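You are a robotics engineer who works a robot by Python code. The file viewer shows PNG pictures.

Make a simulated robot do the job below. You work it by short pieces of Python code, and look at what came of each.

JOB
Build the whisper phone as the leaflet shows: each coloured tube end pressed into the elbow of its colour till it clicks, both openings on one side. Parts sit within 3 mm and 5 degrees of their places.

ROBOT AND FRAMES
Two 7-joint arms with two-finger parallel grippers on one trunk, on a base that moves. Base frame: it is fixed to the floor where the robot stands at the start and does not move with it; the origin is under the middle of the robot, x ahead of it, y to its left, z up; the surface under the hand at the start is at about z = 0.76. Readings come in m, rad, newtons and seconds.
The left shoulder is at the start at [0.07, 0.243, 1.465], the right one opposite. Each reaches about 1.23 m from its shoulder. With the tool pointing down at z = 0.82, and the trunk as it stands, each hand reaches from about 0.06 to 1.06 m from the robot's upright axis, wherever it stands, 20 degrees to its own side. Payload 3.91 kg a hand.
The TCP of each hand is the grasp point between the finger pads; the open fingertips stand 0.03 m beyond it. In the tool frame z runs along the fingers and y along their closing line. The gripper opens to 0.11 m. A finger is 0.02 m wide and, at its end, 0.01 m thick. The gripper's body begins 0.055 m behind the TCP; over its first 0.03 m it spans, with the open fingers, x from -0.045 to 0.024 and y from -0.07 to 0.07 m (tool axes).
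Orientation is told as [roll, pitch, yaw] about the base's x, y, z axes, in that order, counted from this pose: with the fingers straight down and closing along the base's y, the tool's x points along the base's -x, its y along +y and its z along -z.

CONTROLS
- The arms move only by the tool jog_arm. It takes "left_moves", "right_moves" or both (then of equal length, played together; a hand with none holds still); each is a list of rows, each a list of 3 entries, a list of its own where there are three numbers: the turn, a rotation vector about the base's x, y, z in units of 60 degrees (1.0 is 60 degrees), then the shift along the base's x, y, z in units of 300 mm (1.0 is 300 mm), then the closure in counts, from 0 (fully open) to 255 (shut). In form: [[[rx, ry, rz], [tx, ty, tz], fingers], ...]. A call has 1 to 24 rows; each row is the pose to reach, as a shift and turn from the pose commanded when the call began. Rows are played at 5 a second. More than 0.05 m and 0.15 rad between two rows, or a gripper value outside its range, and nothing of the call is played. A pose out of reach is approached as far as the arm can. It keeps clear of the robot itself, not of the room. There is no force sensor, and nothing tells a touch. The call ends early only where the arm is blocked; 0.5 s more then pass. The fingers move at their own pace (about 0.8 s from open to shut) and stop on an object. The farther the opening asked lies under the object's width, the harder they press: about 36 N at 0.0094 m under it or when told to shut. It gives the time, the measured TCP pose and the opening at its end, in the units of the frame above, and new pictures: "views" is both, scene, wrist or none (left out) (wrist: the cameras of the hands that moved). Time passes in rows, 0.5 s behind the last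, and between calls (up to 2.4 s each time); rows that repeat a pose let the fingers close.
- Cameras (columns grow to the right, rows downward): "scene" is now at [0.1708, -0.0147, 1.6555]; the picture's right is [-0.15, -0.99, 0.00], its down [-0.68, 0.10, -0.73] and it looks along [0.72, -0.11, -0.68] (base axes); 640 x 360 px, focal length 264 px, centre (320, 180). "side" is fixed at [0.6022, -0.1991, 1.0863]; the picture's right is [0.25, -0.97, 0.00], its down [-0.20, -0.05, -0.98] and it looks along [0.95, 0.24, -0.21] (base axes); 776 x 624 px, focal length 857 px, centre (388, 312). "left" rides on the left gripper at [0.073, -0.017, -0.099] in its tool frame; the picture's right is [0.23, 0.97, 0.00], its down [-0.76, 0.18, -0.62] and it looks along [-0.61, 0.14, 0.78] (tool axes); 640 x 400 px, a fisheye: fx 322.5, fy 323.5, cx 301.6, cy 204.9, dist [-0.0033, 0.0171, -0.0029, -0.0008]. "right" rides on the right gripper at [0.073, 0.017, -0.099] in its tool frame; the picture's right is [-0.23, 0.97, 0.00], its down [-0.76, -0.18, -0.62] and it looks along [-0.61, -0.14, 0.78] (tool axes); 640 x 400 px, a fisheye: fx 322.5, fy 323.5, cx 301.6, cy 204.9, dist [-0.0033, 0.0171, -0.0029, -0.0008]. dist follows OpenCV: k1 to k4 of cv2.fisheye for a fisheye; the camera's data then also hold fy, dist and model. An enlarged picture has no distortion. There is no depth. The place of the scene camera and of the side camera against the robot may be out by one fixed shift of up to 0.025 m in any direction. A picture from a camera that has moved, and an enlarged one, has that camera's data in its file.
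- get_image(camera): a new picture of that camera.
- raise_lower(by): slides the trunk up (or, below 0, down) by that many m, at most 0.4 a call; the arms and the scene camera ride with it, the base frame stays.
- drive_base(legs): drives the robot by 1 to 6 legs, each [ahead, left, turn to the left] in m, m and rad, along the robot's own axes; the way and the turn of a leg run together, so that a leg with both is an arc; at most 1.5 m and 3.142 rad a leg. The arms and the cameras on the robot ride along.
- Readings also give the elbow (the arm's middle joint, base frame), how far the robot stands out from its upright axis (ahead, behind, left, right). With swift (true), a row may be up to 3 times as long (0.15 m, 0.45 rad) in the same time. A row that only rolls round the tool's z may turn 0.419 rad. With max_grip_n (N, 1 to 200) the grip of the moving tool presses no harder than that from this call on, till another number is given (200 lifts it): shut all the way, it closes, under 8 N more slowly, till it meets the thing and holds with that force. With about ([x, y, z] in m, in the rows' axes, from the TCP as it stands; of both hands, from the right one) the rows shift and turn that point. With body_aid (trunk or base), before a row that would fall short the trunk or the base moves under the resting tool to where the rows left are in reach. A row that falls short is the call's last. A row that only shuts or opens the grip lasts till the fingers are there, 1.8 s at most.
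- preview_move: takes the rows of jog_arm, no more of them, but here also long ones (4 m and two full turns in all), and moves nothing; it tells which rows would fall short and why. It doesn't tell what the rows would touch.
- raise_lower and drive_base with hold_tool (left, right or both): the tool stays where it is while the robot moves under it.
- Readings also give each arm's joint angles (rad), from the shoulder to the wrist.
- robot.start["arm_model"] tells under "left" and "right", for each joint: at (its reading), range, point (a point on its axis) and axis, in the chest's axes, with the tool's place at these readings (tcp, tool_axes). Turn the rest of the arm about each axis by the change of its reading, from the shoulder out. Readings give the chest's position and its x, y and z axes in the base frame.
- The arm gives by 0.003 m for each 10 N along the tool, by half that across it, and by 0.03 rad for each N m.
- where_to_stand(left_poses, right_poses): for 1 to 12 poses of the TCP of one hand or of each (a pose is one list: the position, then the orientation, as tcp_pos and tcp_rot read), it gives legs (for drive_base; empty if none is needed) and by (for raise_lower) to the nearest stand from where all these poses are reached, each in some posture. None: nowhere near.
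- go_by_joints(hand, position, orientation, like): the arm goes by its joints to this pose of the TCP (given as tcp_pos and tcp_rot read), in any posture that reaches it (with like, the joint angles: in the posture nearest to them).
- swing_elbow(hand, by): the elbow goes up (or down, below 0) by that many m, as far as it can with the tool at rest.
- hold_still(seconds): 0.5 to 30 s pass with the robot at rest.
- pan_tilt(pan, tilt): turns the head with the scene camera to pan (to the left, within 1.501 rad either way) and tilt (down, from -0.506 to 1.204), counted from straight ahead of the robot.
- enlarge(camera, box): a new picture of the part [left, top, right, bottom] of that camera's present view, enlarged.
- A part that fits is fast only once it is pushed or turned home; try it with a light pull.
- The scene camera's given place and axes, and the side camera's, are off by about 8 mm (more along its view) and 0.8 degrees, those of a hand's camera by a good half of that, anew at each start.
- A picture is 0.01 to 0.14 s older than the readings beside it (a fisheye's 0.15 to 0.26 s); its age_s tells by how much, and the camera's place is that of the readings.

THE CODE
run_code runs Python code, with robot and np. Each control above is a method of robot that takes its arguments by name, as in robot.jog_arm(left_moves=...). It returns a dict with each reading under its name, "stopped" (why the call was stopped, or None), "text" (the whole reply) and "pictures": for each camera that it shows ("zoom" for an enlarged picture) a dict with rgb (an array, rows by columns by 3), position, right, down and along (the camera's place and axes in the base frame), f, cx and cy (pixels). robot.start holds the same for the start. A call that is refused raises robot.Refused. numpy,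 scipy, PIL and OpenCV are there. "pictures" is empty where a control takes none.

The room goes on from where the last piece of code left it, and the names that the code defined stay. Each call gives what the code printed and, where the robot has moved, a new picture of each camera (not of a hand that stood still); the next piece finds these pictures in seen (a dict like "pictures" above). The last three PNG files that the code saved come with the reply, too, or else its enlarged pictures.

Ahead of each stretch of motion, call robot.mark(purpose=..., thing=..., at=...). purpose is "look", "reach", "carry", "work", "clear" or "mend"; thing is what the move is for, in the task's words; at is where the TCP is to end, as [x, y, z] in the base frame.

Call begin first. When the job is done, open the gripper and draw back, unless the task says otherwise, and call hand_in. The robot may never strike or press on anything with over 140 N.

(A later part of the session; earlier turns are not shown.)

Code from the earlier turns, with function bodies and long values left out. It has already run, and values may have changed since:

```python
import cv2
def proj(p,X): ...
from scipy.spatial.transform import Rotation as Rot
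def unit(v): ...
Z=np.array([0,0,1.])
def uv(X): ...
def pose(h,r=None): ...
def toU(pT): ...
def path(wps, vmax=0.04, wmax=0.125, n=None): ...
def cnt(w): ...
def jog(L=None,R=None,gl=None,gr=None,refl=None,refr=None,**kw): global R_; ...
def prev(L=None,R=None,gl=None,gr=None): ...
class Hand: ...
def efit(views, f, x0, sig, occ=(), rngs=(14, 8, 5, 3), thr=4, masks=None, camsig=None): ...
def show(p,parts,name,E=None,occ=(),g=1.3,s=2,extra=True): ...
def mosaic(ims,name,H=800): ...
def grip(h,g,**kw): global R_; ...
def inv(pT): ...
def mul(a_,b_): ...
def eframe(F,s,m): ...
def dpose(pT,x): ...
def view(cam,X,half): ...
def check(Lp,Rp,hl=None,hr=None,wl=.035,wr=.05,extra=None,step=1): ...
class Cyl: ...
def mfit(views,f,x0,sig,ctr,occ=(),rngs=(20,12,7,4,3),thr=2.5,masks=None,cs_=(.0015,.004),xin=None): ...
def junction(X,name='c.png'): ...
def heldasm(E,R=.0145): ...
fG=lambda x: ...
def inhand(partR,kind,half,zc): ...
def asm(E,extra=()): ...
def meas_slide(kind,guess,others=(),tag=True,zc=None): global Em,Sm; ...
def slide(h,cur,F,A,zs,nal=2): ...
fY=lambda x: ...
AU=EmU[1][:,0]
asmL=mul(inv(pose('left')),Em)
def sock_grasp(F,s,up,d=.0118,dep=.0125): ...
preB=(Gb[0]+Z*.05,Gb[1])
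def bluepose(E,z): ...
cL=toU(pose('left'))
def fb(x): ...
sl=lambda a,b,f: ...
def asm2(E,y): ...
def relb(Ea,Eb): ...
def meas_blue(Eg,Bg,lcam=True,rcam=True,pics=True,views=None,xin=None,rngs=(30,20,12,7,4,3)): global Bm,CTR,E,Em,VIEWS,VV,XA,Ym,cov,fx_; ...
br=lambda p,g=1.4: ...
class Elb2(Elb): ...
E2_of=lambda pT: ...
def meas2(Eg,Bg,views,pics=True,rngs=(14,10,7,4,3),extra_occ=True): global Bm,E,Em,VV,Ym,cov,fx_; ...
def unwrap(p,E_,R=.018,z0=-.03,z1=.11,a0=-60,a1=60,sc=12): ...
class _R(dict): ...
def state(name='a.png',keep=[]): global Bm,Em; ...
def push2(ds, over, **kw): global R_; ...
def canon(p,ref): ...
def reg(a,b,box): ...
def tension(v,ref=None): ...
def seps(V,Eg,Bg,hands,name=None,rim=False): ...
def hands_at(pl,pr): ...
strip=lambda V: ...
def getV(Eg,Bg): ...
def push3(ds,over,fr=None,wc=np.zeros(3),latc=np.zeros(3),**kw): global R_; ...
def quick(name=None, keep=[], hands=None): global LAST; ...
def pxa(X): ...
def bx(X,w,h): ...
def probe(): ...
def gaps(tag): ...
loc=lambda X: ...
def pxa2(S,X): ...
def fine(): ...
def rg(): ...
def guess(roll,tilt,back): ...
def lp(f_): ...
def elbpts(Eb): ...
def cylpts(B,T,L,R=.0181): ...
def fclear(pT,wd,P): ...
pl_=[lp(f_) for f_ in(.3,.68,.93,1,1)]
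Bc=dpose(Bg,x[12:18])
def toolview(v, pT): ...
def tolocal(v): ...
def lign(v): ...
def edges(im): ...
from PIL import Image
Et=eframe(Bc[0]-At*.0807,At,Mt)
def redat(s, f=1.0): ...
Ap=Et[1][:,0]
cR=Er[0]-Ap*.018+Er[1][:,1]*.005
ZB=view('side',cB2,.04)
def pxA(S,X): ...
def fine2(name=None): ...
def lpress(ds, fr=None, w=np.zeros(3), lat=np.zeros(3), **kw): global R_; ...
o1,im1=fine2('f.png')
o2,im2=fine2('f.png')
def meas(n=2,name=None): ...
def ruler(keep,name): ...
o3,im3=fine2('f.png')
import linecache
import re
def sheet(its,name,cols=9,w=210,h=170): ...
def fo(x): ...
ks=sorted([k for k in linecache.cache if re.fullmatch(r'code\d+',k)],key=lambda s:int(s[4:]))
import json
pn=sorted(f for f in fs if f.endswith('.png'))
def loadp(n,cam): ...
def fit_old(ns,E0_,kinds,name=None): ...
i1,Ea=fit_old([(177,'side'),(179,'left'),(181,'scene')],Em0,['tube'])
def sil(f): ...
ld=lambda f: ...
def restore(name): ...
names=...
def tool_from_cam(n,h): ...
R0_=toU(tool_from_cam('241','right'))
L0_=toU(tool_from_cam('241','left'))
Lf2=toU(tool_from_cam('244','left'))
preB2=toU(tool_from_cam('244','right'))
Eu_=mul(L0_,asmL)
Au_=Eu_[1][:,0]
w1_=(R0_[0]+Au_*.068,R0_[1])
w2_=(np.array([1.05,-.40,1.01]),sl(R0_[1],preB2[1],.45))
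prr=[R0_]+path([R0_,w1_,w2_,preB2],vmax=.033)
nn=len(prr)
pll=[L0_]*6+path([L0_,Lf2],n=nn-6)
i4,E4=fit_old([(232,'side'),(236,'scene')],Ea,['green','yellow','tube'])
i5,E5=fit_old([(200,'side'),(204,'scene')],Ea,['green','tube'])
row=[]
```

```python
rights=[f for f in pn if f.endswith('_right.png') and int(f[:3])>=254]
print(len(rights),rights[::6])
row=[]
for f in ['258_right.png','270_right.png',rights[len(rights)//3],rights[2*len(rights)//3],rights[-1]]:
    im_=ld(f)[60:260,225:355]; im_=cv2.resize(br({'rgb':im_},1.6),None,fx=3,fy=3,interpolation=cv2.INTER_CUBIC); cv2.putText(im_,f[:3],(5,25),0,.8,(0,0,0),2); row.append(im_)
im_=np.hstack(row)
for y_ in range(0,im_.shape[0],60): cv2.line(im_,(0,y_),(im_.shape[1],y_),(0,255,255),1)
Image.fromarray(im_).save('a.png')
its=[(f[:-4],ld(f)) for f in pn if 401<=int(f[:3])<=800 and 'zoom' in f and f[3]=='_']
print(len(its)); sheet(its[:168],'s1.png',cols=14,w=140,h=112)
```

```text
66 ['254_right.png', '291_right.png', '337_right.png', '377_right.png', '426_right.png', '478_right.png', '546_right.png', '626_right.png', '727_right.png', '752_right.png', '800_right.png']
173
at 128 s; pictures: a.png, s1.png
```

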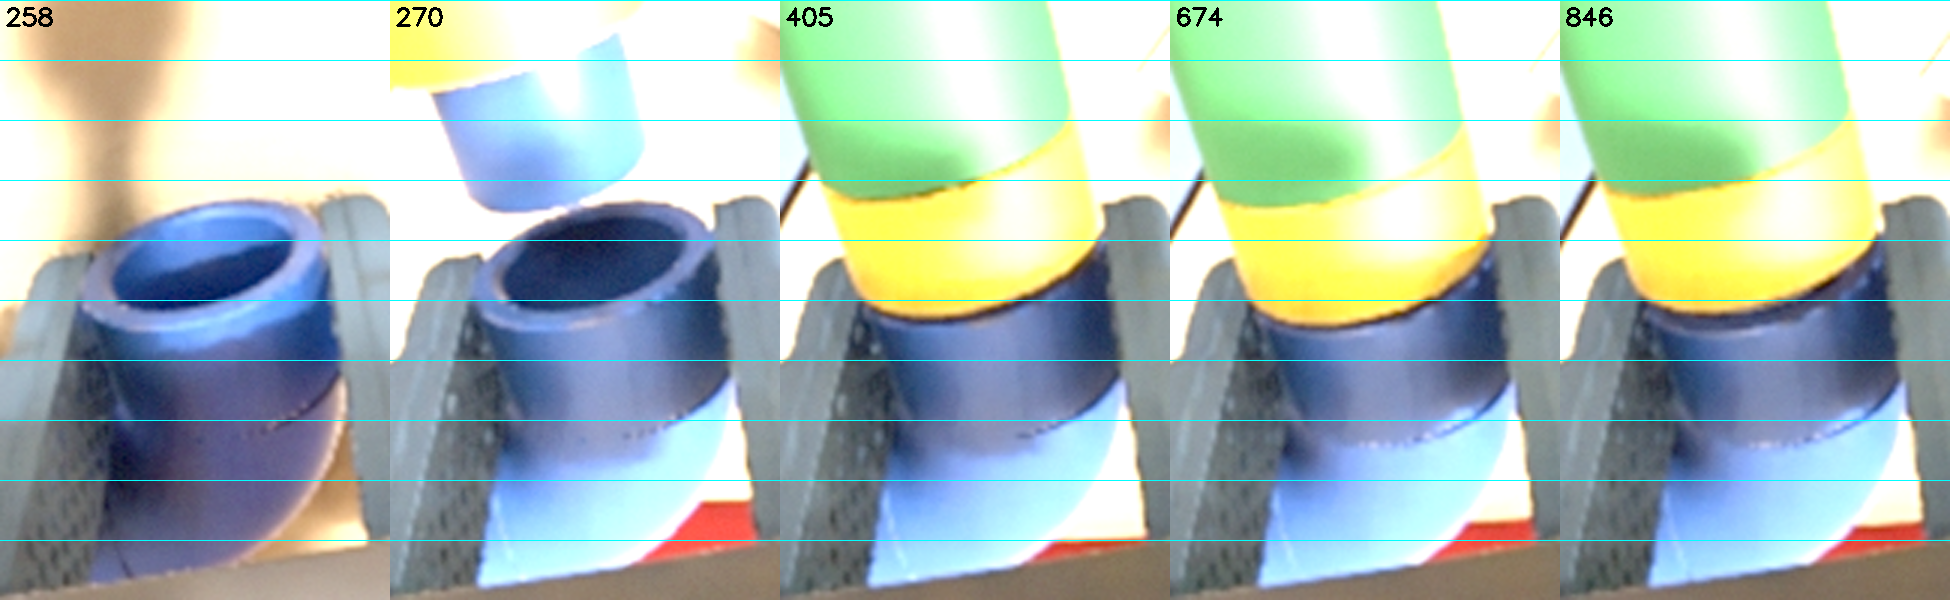

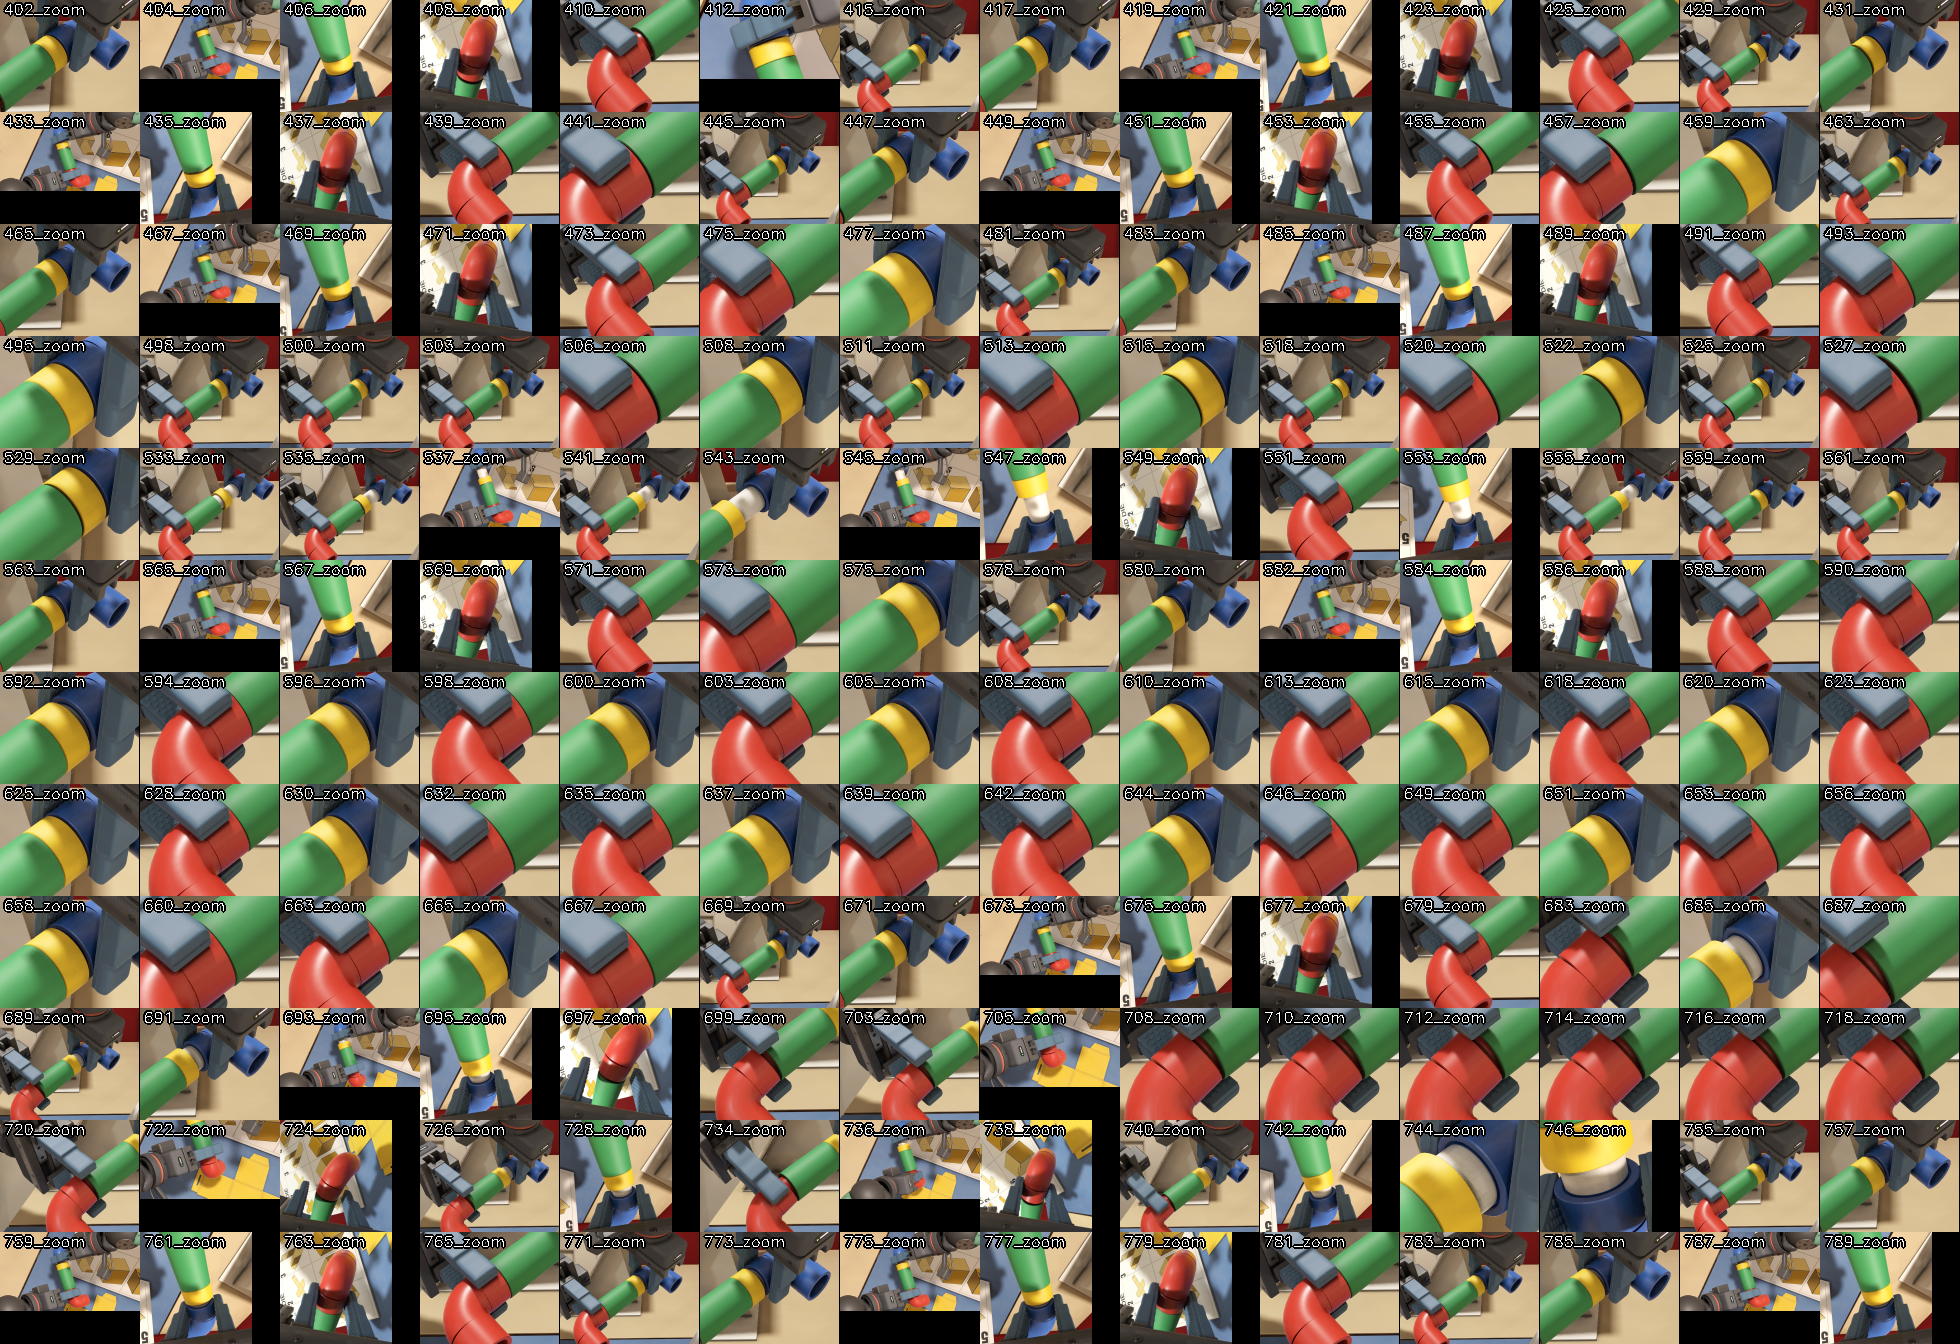

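```python
robot.mark(purpose='work',thing='press the red tube end into the red elbow till it clicks',at=(pose('left')[0]+Ap*.0063).tolist())
lpress([.2,.5,1.2,2.4,3.6,4.7,5.6,6.3,6.3,6.3],[.5,1,1,1,1,1,1,1,1,1],w=Et[1]@np.radians([.3,-.5,.2]),max_grip_n=6)
o4,im4=fine2('f.png')
print('red-blue (home 4.48)',o4['redseam'][0]-o4['blue'][0],' finger-red',o4['lfinger'][0]-o4['redseam'][0],'right gives',o4['rfinger'][0])
```

```text
tcp moved [5.547  0.4131 1.732 ] t 130.6 None 0.0346
{'red': (2.93, 2.07, 0.78), 'redseam': (4.23, 0.24, 0.83), 'lfinger': (8.62, 1.05, 0.97), 'ring': (3.65, 0.29, 0.9), 'blue': (0.84, -0.06, 1.0), 'rfinger': (0.75, 0.04, 1.0)}
red-blue (home 4.48) 3.3900000000000006  finger-red 4.389999999999999 right gives 0.75
at 131 s; pictures: scene, left, side, f.png
```

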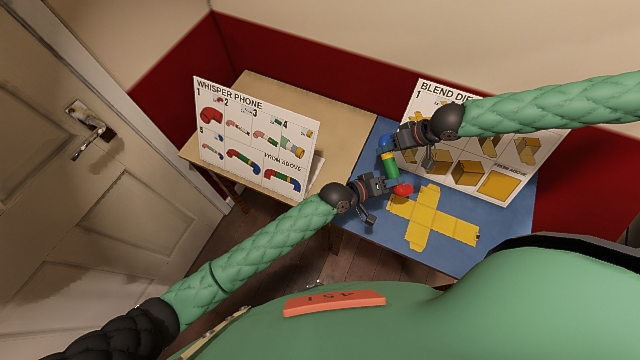

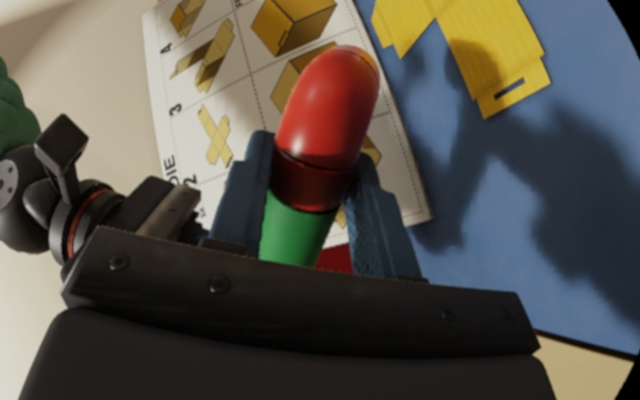

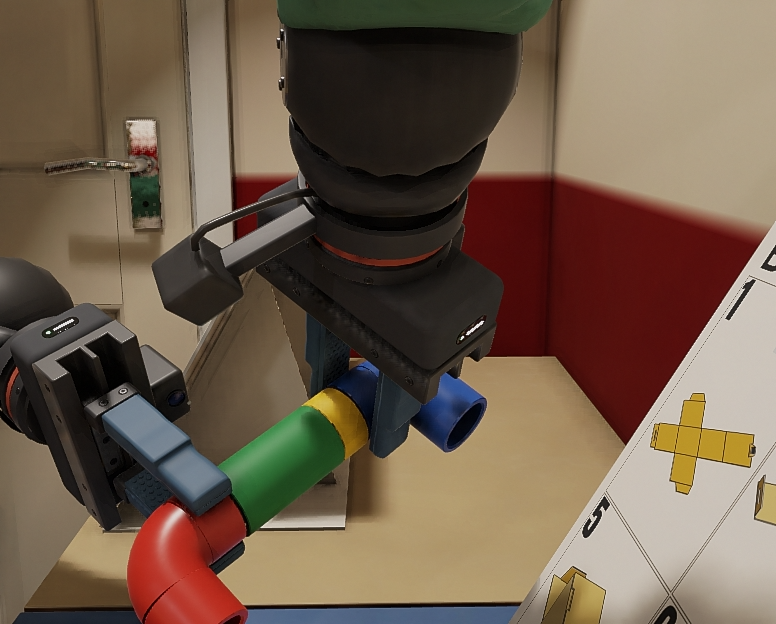

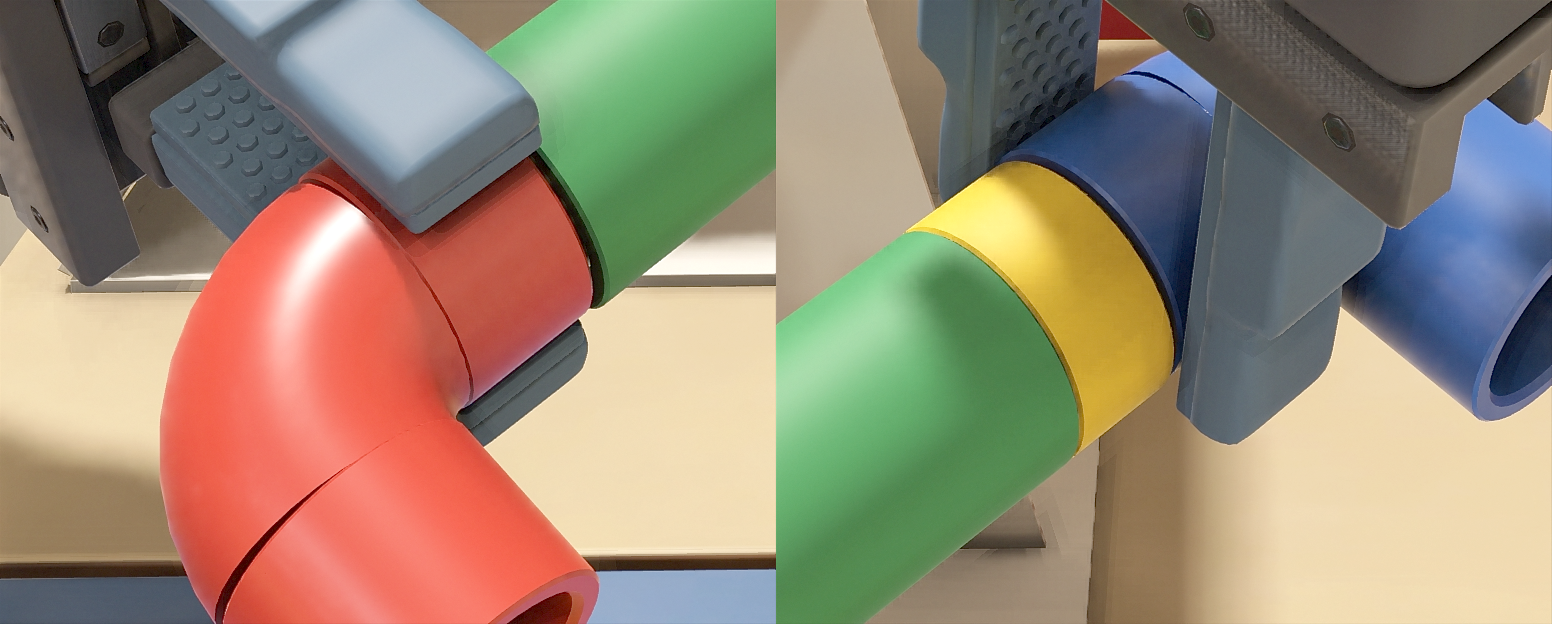

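```python
def cropz(im_,bx,s_=3.4,g_=1.5): return cv2.resize(np.clip(im_[bx[1]:bx[3],bx[0]:bx[2]].astype(np.float32)*g_,0,255).astype(np.uint8),None,fx=s_,fy=s_,interpolation=cv2.INTER_CUBIC)
Image.fromarray(np.hstack([cropz(i_,(776+210,140,776+430,400),2.9) for i_ in(im1,im2,im4)])).save('a.png')
Image.fromarray(np.hstack([cropz(i_,(470,110,630,330),3.9,1.1) for i_ in(im1,im2,im4)])).save('b.png')
def gapprof(im_,o_):
    # colour along the tube axis across the ring/blue joint, on the line facing the camera
    out=[]
    for an in (-25,0,25):
        v_=ZB['position']-Bc[0]; v_=unit(v_-Ap*(v_@Ap)); e_=np.cross(Ap,v_); d_=np.cos(np.radians(an))*v_+np.sin(np.radians(an))*e_
        zs_=np.arange(-6,6,.05); q_=proj(ZB,Bc[0]+d_*.0181+np.outer(zs_*1e-3,Ap))-.5
        c_=cv2.remap(im_[:,776:].astype(np.float32),q_[None,:,0].astype(np.float32),q_[None,:,1].astype(np.float32),cv2.INTER_LINEAR)[0]
        ye=zs_[np.where(c_[:,0]>c_[:20,0].mean()/2+10)[0][-1]]; gb=np.gradient(cv2.GaussianBlur(c_[:,2][None],(0,0),2)[0]); m_=(zs_>ye+.3)&(zs_<ye+3.2); be=zs_[m_][gb[m_].argmax()]
        out.append((round(ye,2),round(be,2),round(be-ye,2)))
    return np.array(out).round(2).tolist()
for k,i_ in(('stall',im1),('hard stop',im2),('out',im3),('now',im4)): print(k,gapprof(i_,None))
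```

```text
stall [[-1.75, 1.1, 2.85], [-1.65, 1.15, 2.8], [-1.6, 1.05, 2.65]]
hard stop [[0.1, 1.75, 1.65], [0.15, 1.8, 1.65], [0.2, 1.6, 1.4]]
Traceback (most recent call last):
  File "code165", line 15, in <module>
    for k,i_ in(('stall',im1),('hard stop',im2),('out',im3),('now',im4)): print(k,gapprof(i_,None))
                                                                                  ~~~~~~~^^^^^^^^^
  File "code165", line 12, in gapprof
    ye=zs_[np.where(c_[:,0]>c_[:20,0].mean()/2+10)[0][-1]]; gb=np.gradient(cv2.GaussianBlur(c_[:,2][None],(0,0),2)[0]); m_=(zs_>ye+.3)&(zs_<ye+3.2); be=zs_[m_][gb[m_].argmax()]
                                                                                                                                                                ~~~~~~~~~~~~~^^
ValueError: attempt to get argmax of an empty sequence
at 131 s; pictures: a.png, b.png
```

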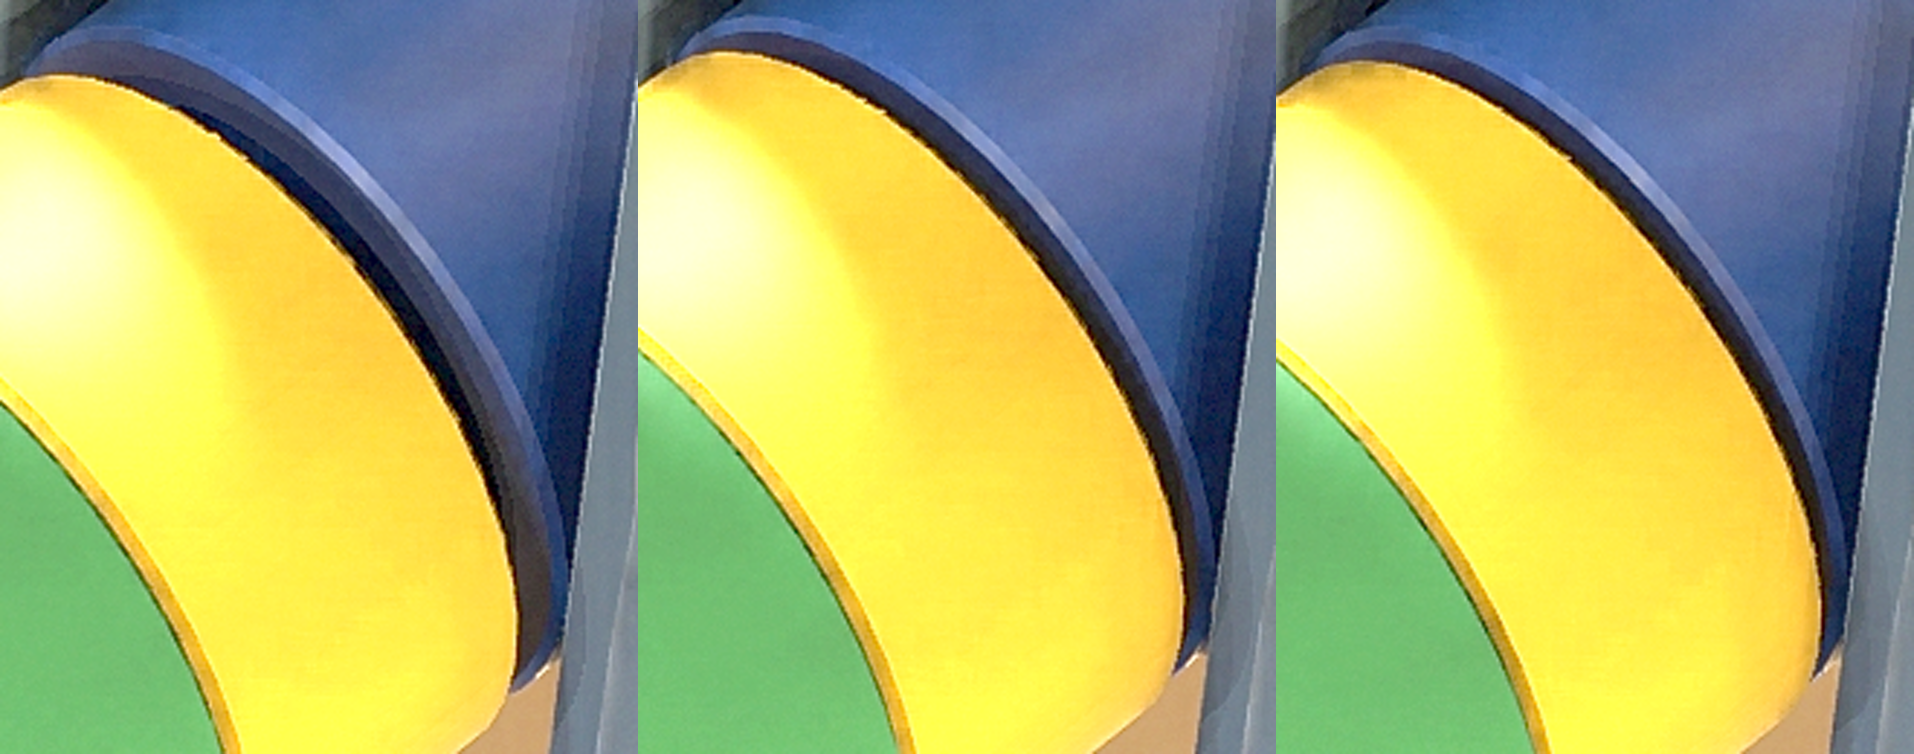

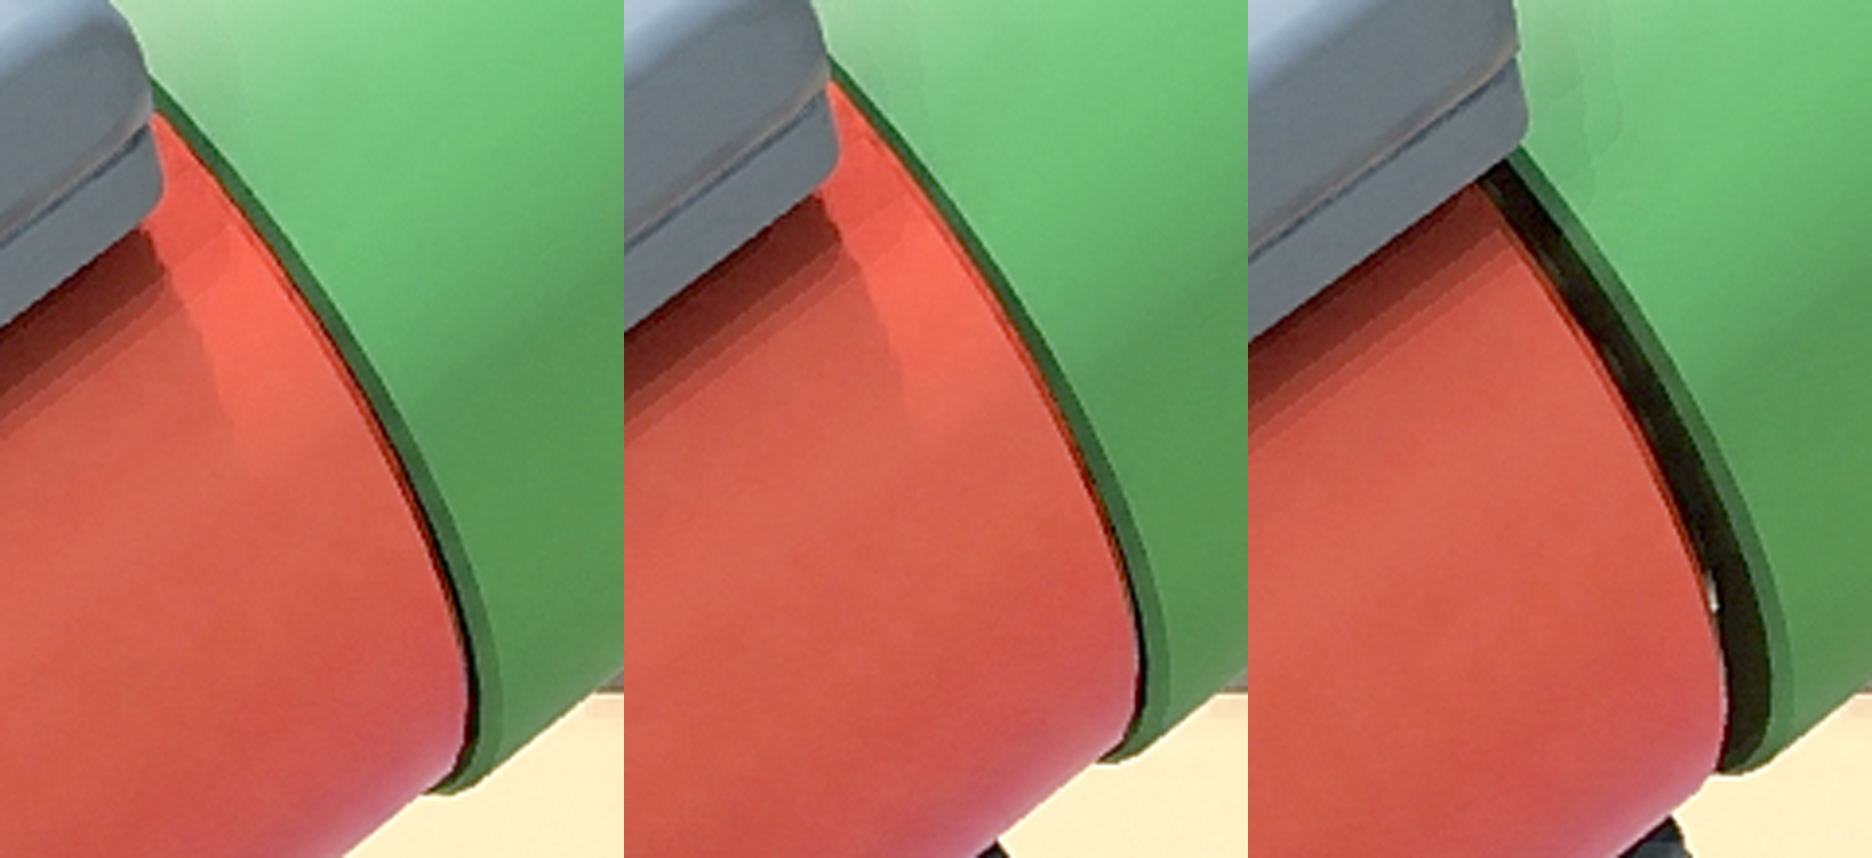

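```python
V,o=meas(2,'fit.png')
print('red in left',mul(inv(pose('left')),o[0])); print('blue in right',mul(inv(pose('right')),o[1]))
print(uv(o[0][0]),uv(o[1][0]),uv(o[0][1][:,1]),uv(o[1][1][:,1]))
```

```text
n [482, 385, 349, 237, 146, 190] med px [0.23, 0.34, 0.37, 0.28, 0.38, 0.19]
cams [[-1.3, 0.1, 0.1, 0.0, -0.1, -0.2], [-1.4, 0.0, 0.2, 0.3, 0.0, -0.3], [0.5, -1.9, 0.3, -1.0, -0.7, 1.6], [1.0, 0.3, 0.1, 0.5, 0.4, -0.5], [1.0, 1.0, 0.3, -0.6, 0.9, -0.7], [-1.2, 0.1, 0.1, 0.6, -0.4, -0.2]]
depth mm 18.63  lateral (m,n) mm [ 0.25 -0.73]  turn deg (roll,about m,about n) [-2.18 -0.61 -0.63]
green in red frame [0.981  0.4699 0.212 ] [0.0859 0.092 ] sd deg [0.3544 0.3111 0.3506 0.2354 0.7775 0.5389]
n [511, 372, 332, 237, 141, 187] med px [0.27, 0.31, 0.36, 0.31, 0.4, 0.2]
cams [[-1.1, 0.0, 0.2, -0.0, -0.2, -0.2], [-1.1, 0.0, 0.1, 0.5, -0.1, -0.2], [0.8, -1.7, 0.5, -1.0, -0.4, 1.5], [1.4, 0.3, 0.0, 0.5, 0.5, -0.5], [1.3, 1.3, 0.3, -1.0, 1.3, -0.6], [-1.1, 0.0, 0.2, 1.1, -0.9, -0.3]]
depth mm 18.44  lateral (m,n) mm [ 0.02 -0.62]  turn deg (roll,about m,about n) [-2.43 -1.28 -0.87]
green in red frame [1.0062 0.3736 0.4153] [0.0043 0.0671] sd deg [0.3923 0.4202 0.4635 0.2338 0.7916 0.5505]
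red in Et [ 0.1814 -0.2193 -0.0075] [ 3.5405 -0.3083  0.2009] blue [82.7989  0.1143 -0.1736] green [1.184  0.1312 0.4356] [0.1913 0.3816]
red in left (array([-0.0088,  0.0007,  0.0195]), array([[-0.9999, -0.0135, -0.0046],
       [-0.0078,  0.2514,  0.9678],
       [-0.0119,  0.9678, -0.2515]]))
blue in right (array([0.0083, 0.0004, 0.0176]), array([[ 0.9993, -0.0112, -0.0367],
       [-0.0121, -0.9996, -0.0256],
       [-0.0364,  0.026 , -0.999 ]]))
[ 0.9143 -0.2752  0.8946] [ 0.9664 -0.3326  0.9231] [-0.505  -0.7056 -0.4971] [-0.5192 -0.7218 -0.4577]
at 131 s; pictures: fit.png
```

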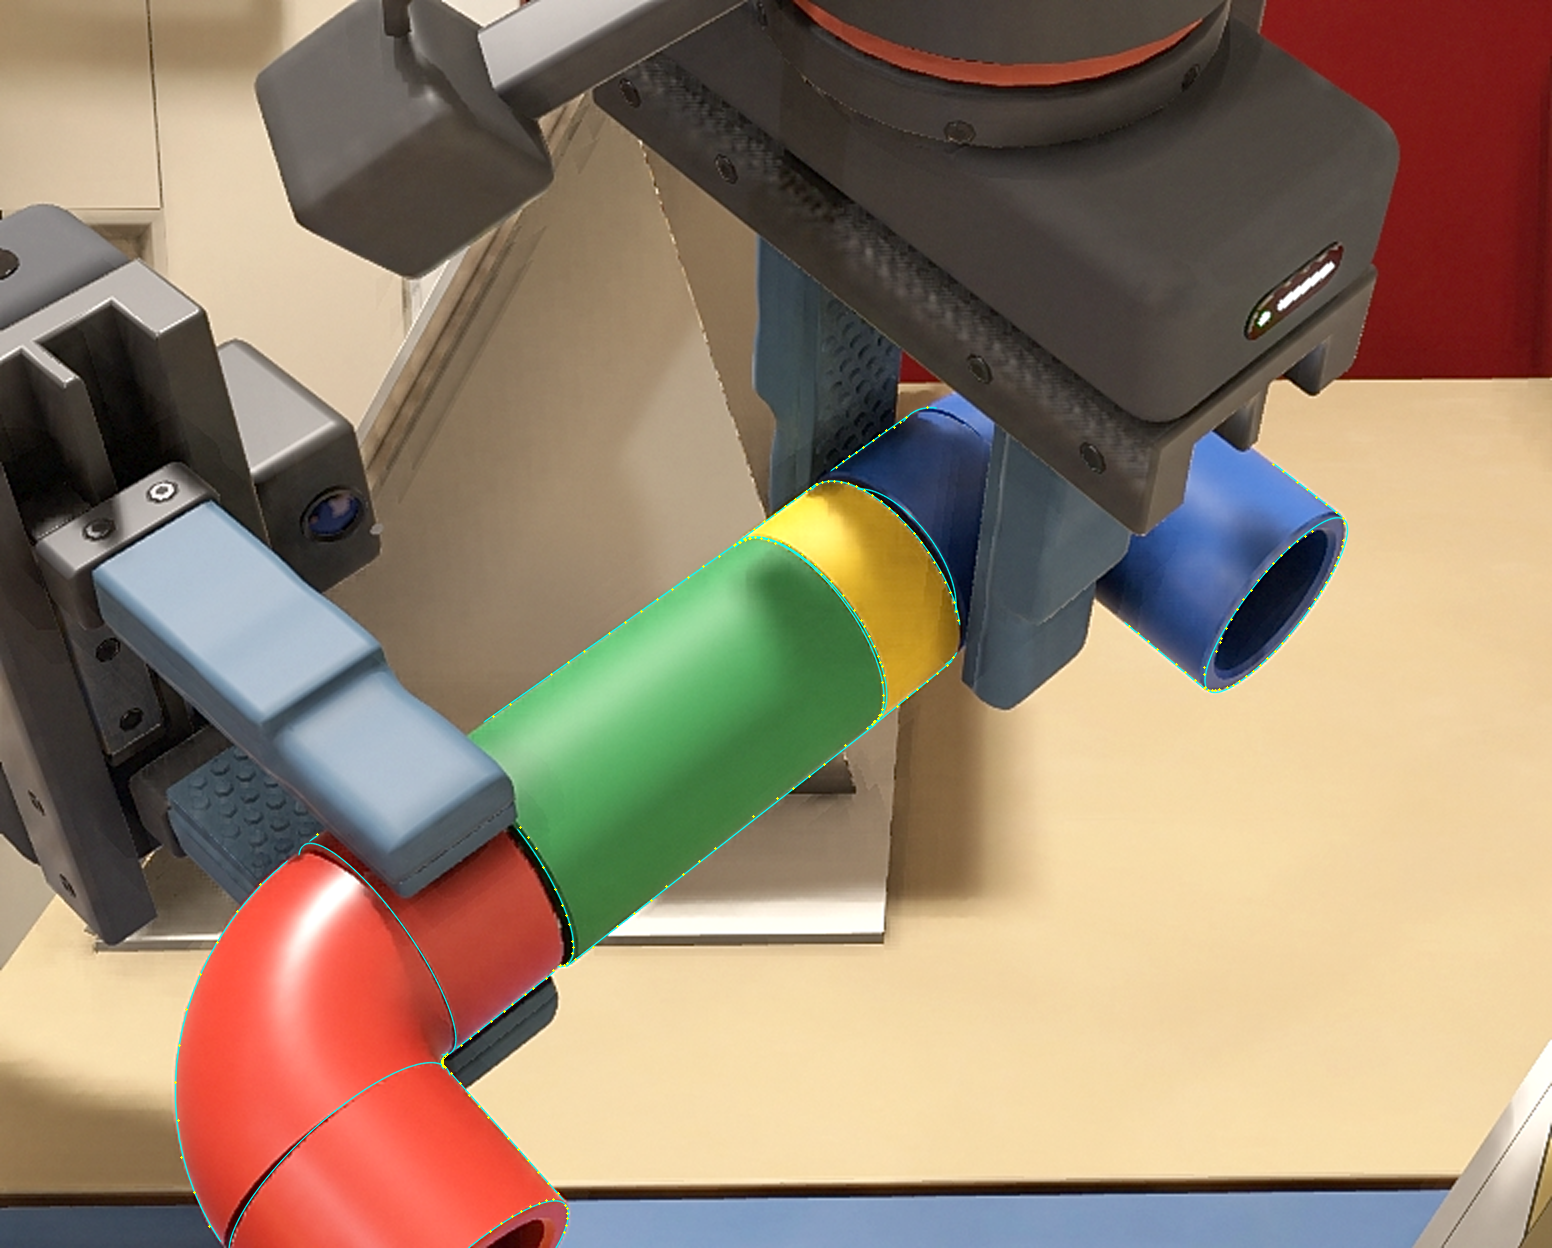

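```python
Rn,Bn=o[0],o[1]
# the tube's axis as a frame; each hand's pose is kept relative to it
An=unit(Bn[0]-Rn[0]); Mb=unit(Bn[1][:,1]-An*(An@Bn[1][:,1])); TB=eframe(Bn[0],An,Mb)
L_in=mul(inv(TB),pose('left')); R_in=mul(inv(TB),pose('right'))
hax=unit(np.cross(An,Z)); slope=np.arcsin(An[2]); print(np.degrees(slope),'blue roll',np.degrees(np.arcsin(-Mb[2]/np.cos(slope))),'red roll',np.degrees(np.arcsin(-Rn[1][2,1]/np.cos(slope))))
def smooth(n): 
    t=np.arange(1,n+1)/n; return .35*t+.65*(t*t*(3-2*t))
def rollf(a,ds=0.): return np.array([ds,0,0]),Rot.from_rotvec([a,0,0]).as_matrix()
PIT=slope+np.radians(3); ROLL=np.radians(44)
def tb(f_): return TB[0],Rot.from_rotvec(-hax*PIT*f_).as_matrix()@TB[1]
print('new axis',uv(tb(1)[1][:,0]),'red mouth',uv((tb(1)[1]@rollf(ROLL)[1])[:,1]))
ff=list(smooth(12))+[1,1]; back=[-.0018,-.003]+[-.003]*12
LP=[mul(mul(tb(f_),rollf(ROLL*f_,b_)),L_in) for f_,b_ in zip(ff,back)]; RP=[mul(tb(f_),R_in) for f_ in ff]
check([toU(x) for x in LP],[toU(x) for x in RP],wl=.035,wr=.035,step=2); prev(L=LP,R=RP)
print(uv(LP[-1][1][:,2]),uv(RP[-1][1][:,2]))
# the right hand's diagonal grip on the bend
Cb=np.array([-.0197,.0224,0]); dg=np.array([-1,-1,0])/2**.5
def diag(Bf,dep=.0173): 
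    zt=-Bf[1][:,2]; return Bf[0]+Bf[1]@(Cb+dg*.0177)-zt*dep,np.c_[np.cross(Bf[1]@dg,zt),Bf[1]@dg,zt]
Bl_=eframe(tb(1)[0],-tb(1)[1][:,0],tb(1)[1][:,1]); RD=diag(Bl_); L3=mul(mul(tb(1),rollf(0,-.008)),L_in)
check([toU(L3)],[toU(RD)],wl=.035,wr=.062); prev(R=[RP[-1],RD],gr=cnt(.062))
```

```text
20.18364769010877 blue roll 29.57935622134816 red roll 31.98308066873427
new axis [ 0.6712 -0.7394 -0.0523] red mouth [-0.2431 -0.1528 -0.9579]
0 [ 0.919 -0.254  0.899] [ 0.962 -0.34   0.94 ] LR 48 Lroom 98 Rroom 89 sw 26 113 mg 0.60 0.37 q6L -0.47 
2 [ 0.917 -0.252  0.906] [ 0.963 -0.341  0.94 ] LR 41 Lroom 106 Rroom 86 sw 20 113 mg 0.56 0.38 q6L -0.66 
4 [ 0.914 -0.252  0.917] [ 0.963 -0.342  0.94 ] LR 34 Lroom 114 Rroom 82 sw 16 112 mg 0.51 0.40 q6L -0.89 
6 [ 0.912 -0.253  0.927] [ 0.964 -0.343  0.939] LR 31 Lroom 124 Rroom 77 sw 14 112 mg 0.46 0.42 q6L -1.13 
8 [ 0.911 -0.255  0.937] [ 0.965 -0.344  0.939] LR 28 Lroom 134 Rroom 73 sw 15 111 mg 0.41 0.45 q6L -1.34 
10 [ 0.91  -0.257  0.944] [ 0.966 -0.345  0.938] LR 19 Lroom 142 Rroom 70 sw 15 111 mg 0.37 0.47 q6L -1.48 
12 [ 0.91  -0.258  0.946] [ 0.966 -0.345  0.938] LR 17 Lroom 144 Rroom 69 sw 15 111 mg 0.35 0.47 q6L -1.52 
13 [ 0.91  -0.258  0.946] [ 0.966 -0.345  0.938] LR 17 Lroom 144 Rroom 69 sw 15 111 mg 0.35 0.47 q6L -1.52 
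every row is in reach
[-0.3917 -0.2803 -0.8764] [ 0.3225  0.3453 -0.8813]
0 [ 0.914 -0.247  0.935] [ 0.976 -0.368  0.932] LR 76 Lroom 109 Rroom 69 sw 24 110 mg 0.59 0.54 q6L -0.60 
every row is in reach
at 131 s; pictures: scene, side
```

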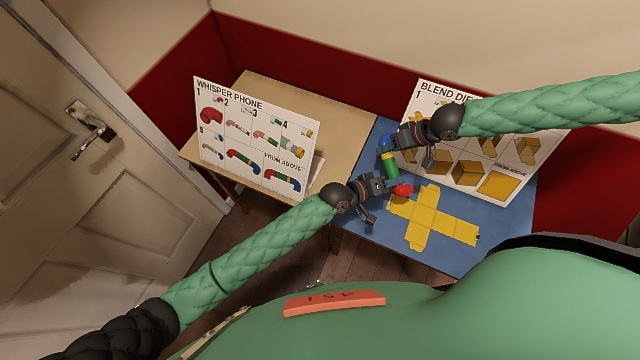

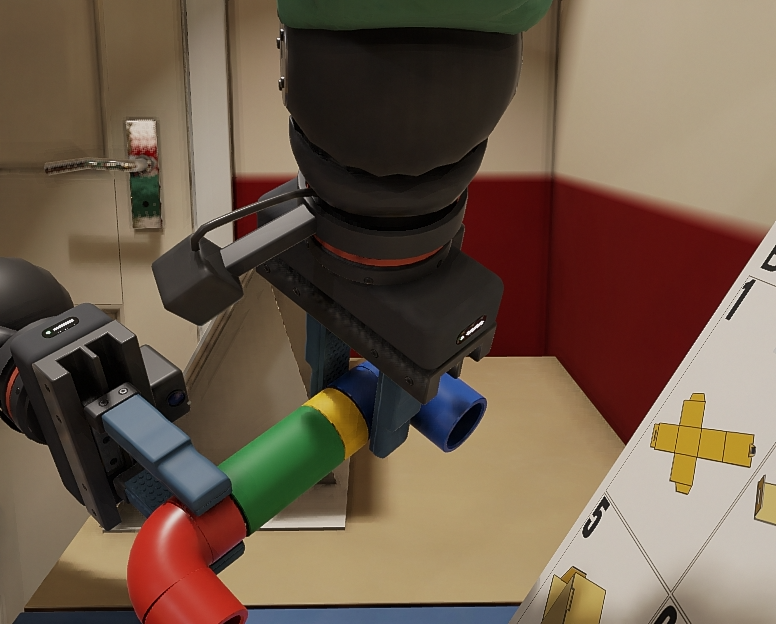

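```python
Bf0=eframe(Bn[0],-An,Mb)                      # blue elbow as it is
gdir=unit(-Z-An*(-Z@An)); droop=Rot.from_rotvec(np.cross(An,gdir)*np.radians(2.1)); sc_=Rn[0]-An*.009
Bf1=(sc_+droop.apply(Bf0[0]-An*.0015-sc_),droop.as_matrix()@Bf0[1]); Bf1=(Bf1[0],Bf0[1])
RD=diag(Bf1); R0r=pose('right'); wr_=Rot.from_matrix(RD[1]@R0r[1].T).as_rotvec(); print(np.degrees(np.linalg.norm(wr_)))
pin=np.array([0,-.031,.017]); pa_=R0r[0]+R0r[1]@pin; pb_=RD[0]+RD[1]@pin; print('inner pad moves',Bf0[1].T@(pb_-pa_)*1e3)
def rp(f_):
    T=Rot.from_rotvec(wr_*f_).as_matrix()@R0r[1]; return pa_+(pb_-pa_)*f_-T@pin,T
RPs=[rp(f_) for f_ in list(smooth(8))+[1,1]]
check(None,[toU(x) for x in RPs],wl=.035,wr=.062,step=3)
Lr=mul(mul(TB,rollf(ROLL,-.003)),L_in); check([toU(Lr)],[toU(diag(Bf0))],wl=.05,wr=.046)
robot.mark(purpose='mend',thing='blue elbow (new grip on its bend, clear of the yellow ring)',at=RD[0].tolist())
zr_=[0,0,0]
R_=robot.jog_arm(left_moves=[[zr_,(-An*d/.3).tolist(),255] for d in(.0008,.0015,.0015)],max_grip_n=200); print(R_['left_width'])
grip('right',cnt(.062))
jog(R=RPs,refr=R0r)
```

```text
45.307489167648185
inner pad moves [-0.2736  2.0731 -4.0469]
0 [ 0.921 -0.255  0.898] [ 0.963 -0.342  0.941] LR 52 Lroom 95 Rroom 88 sw 28 113 mg 0.61 0.37 q6L -0.41 
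3 [ 0.921 -0.255  0.898] [ 0.968 -0.351  0.942] LR 70 Lroom 95 Rroom 80 sw 28 112 mg 0.61 0.39 q6L -0.41 
6 [ 0.921 -0.255  0.898] [ 0.971 -0.362  0.941] LR 69 Lroom 95 Rroom 78 sw 28 112 mg 0.61 0.42 q6L -0.41 
9 [ 0.921 -0.255  0.898] [ 0.972 -0.364  0.94 ] LR 70 Lroom 95 Rroom 78 sw 28 112 mg 0.61 0.42 q6L -0.41 
0 [ 0.909 -0.257  0.907] [ 0.972 -0.364  0.944] LR 18 Lroom 104 Rroom 80 sw 3 112 mg 0.34 0.42 q6L -1.32 
0.0341
t 132.1 stopped None
left uvz [ 0.92   -0.2544  0.8971] rot [-1.263, -0.342, -0.584] w 0.0341 q [0.257, 0.22, -1.236, 1.78, 0.822, -0.422, 0.682] elb [1.2791 0.3314 0.9473]
right uvz [ 0.9611 -0.3394  0.9404] rot [0.491, -0.357, -0.585] w 0.0615 q [1.08, 1.382, -1.887, 2.173, 0.965, -0.405, 0.897] elb [ 0.4422 -0.3816  1.3898]
right err mm [-0.4083  1.3932 -1.2445] deg [ 0.37 -0.15 -0.08]
t 134.2 stopped None
left uvz [ 0.9199 -0.2544  0.8972] rot [-1.263, -0.342, -0.584] w 0.0341 q [0.257, 0.22, -1.236, 1.78, 0.822, -0.422, 0.682] elb [1.2791 0.3314 0.9473]
right uvz [ 0.9711 -0.3623  0.9389] rot [0.614, 0.09, -1.252] w 0.0615 q [1.049, 1.37, -1.82, 2.121, 1.159, -0.396, 1.506] elb [ 0.4494 -0.3854  1.3843]
at 134 s; pictures: scene, right, side
```

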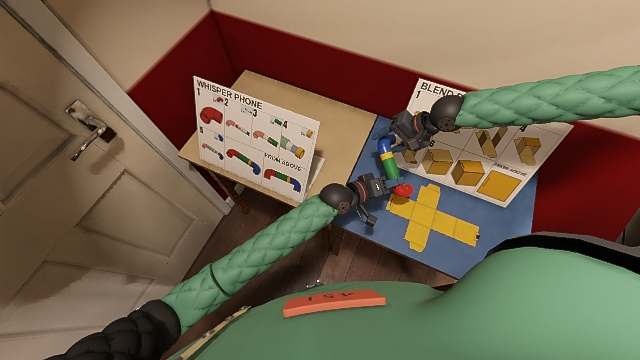

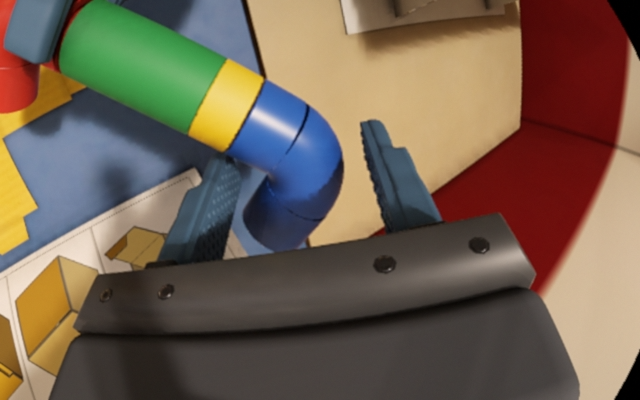

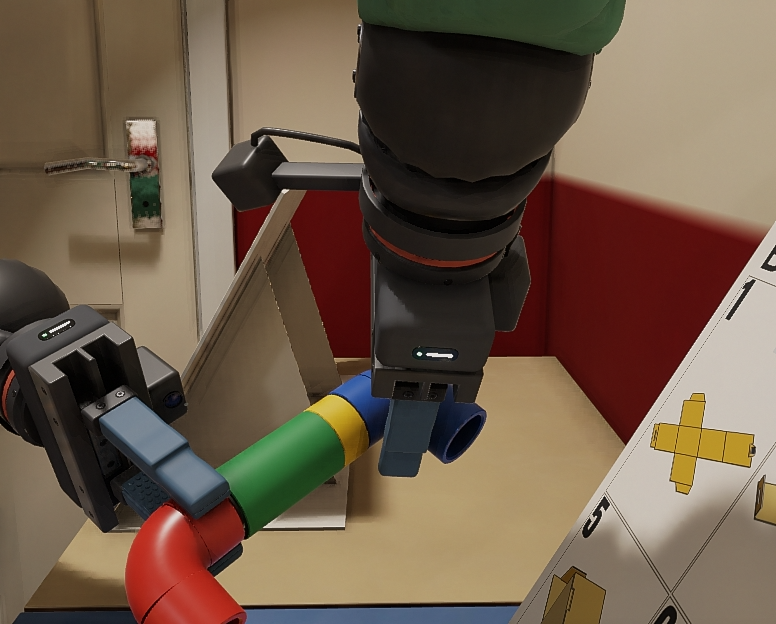

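```python
def getV2(Eg,Bg):
    A_=Eg[1][:,0]; c_=Eg[0]+A_*.05+Eg[1][:,1]*.012
    return [view('side',c_,.115),view('side',Bg[0]+A_*.005+Eg[1][:,1]*.015,.055),view('scene',c_,.115),view('right',Bg[0]+A_*.012+Bg[1][:,1]*.012,.055),view('right',Eg[0]+A_*.03,.06),view('left',Eg[0]-A_*.02,.06),view('side',Eg[0]-A_*.015+Eg[1][:,1]*.01,.055)]
def seps2(V_,Eg,Bg,name=None,rngs=(20,14,10,7,4,3,3)):
    A_=unit(Bg[0]-Eg[0]); c_=Eg[0]+A_*.04+Eg[1][:,1]*.012; T_=np.c_[A_,Eg[1][:,1:]]; hands=[Hand('left'),Hand('right')]
    def f_(x):
        G=dpose((Bg[0]-A_*.0805,T_),x[12:18]); Y=dpose((Bg[0]-A_*.0177,T_),x[18:24])
        return [E2_of(dpose(Eg,x[:6])),Cyl(G[0],G[1][:,0],'green'),Cyl(Y[0],Y[1][:,0],'yellow'),E2_of(dpose(Bg,x[6:12]))]
    x,VV_,E_,cov,_=mfit(V_,f_,np.zeros(24),([.003]*3+[.04]*3)*2+([.002]*3+[.02]*3)*2,c_,hands,cs_=(.002,.003),rngs=rngs)
    E1=dpose(Eg,x[:6]); B1=dpose(Bg,x[6:12]); P=f_(x); relb(E1,B1)
    print('green in red frame',(E1[1].T@(P[1].B-E1[0])*1e3).round(2),np.degrees(E1[1].T@P[1].a)[1:].round(2),'ring top to blue',round((B1[0]-P[2].B-P[2].a*P[2].L)@A_*1e3,2),'sd',np.degrees(np.sqrt(np.diag(cov))[[3,4,5,9,10,11]]).round(2))
    if name: mosaic([show(VV_[i],P,None,E_[i],hands,s=1) for i in(0,3)],name,800)
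    return E1,B1,VV_,P
redL=mul(inv(pose('left')),(Rn[0]-An*.0008,Rn[1]))
V=getV2(Rn,Bf1); E1,B1,VV_,P_=seps2(V,mul(pose('left'),redL),Bf1); E1,B1,VV_,P_=seps2(V,E1,B1,'fit.png',(10,7,4,3))
print('blue in right',mul(inv(pose('right')),B1),'wanted',mul(inv(diag(B1)),B1))
xx,EE=efit([V[3]],lambda x:[E2_of(dpose(B1,x))],np.zeros(6),[.002]*3+[.004]*3,[Hand('right')]+P_[1:3],rngs=(12,7,4,3),thr=2.5); print('right cam only',mul(inv(pose('right')),dpose(B1,xx))[0])
Image.fromarray(np.hstack([br(view('side',B1[0],.024),1.5),cv2.resize(br(view('right',B1[0],.026),1.2),(624,624))])).save('a.png')
```

```text
n [509, 356, 514, 282, 422, 140, 184] med px [0.34, 0.36, 0.22, 0.18, 0.26, 0.23, 0.34]
cams [[-1.6, 0.1, 0.4, 1.3, 0.7, -2.2], [-1.6, 0.1, 0.4, 1.2, 0.9, -1.1], [0.8, -1.8, 0.2, -0.4, -1.8, -1.6], [0.7, -0.7, 1.6, -1.0, -0.9, 2.2], [0.6, -0.7, 1.3, -2.2, 0.0, 4.4], [1.1, 1.4, -0.1, -0.6, 0.3, -0.2], [-1.5, 0.2, 0.3, 1.6, 0.2, -1.6]]
depth mm 18.78  lateral (m,n) mm [2.37 2.47]  turn deg (roll,about m,about n) [-2.61 -0.53  1.33]
green in red frame [1.99 0.6  0.56] [1.52 1.83] ring top to blue 0.67 sd [0.4  0.37 0.39 0.2  0.42 0.23]
n [510, 361, 515, 286, 407, 156, 185] med px [0.33, 0.39, 0.22, 0.2, 0.26, 0.26, 0.35]
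cams [[-1.6, 0.2, 0.2, 1.4, 0.9, -2.0], [-1.5, 0.3, 0.1, 1.2, 1.1, -1.1], [1.0, -1.6, -0.1, -0.5, -1.8, -1.4], [0.8, -0.5, 1.3, -1.1, -1.1, 2.0], [0.8, -0.6, 1.0, -2.0, -0.0, 4.2], [1.2, 1.7, -0.4, -0.6, 0.7, -0.2], [-1.4, 0.4, 0.1, 1.8, 0.4, -1.5]]
depth mm 18.73  lateral (m,n) mm [2.33 1.9 ]  turn deg (roll,about m,about n) [-2.81 -0.33  1.32]
green in red frame [2.01 0.57 0.44] [1.52 1.56] ring top to blue 0.7 sd [0.37 0.32 0.36 0.2  0.42 0.23]
blue in right (array([ 0.0286, -0.0152,  0.0185]), array([[ 0.7176, -0.6963, -0.0171],
       [-0.6959, -0.7178,  0.0207],
       [-0.0267, -0.003 , -0.9996]])) wanted (array([ 0.0298, -0.0158,  0.0173]), array([[ 0.7071, -0.7071,  0.    ],
       [-0.7071, -0.7071,  0.    ],
       [ 0.    ,  0.    , -1.    ]]))
fit [-0.0009  0.0005 -0.0016 -0.0045  0.0015 -0.0016] n [135] med 0.23
right cam only [ 0.0292 -0.0167  0.0195]
at 134 s; pictures: fit.png, a.png
```

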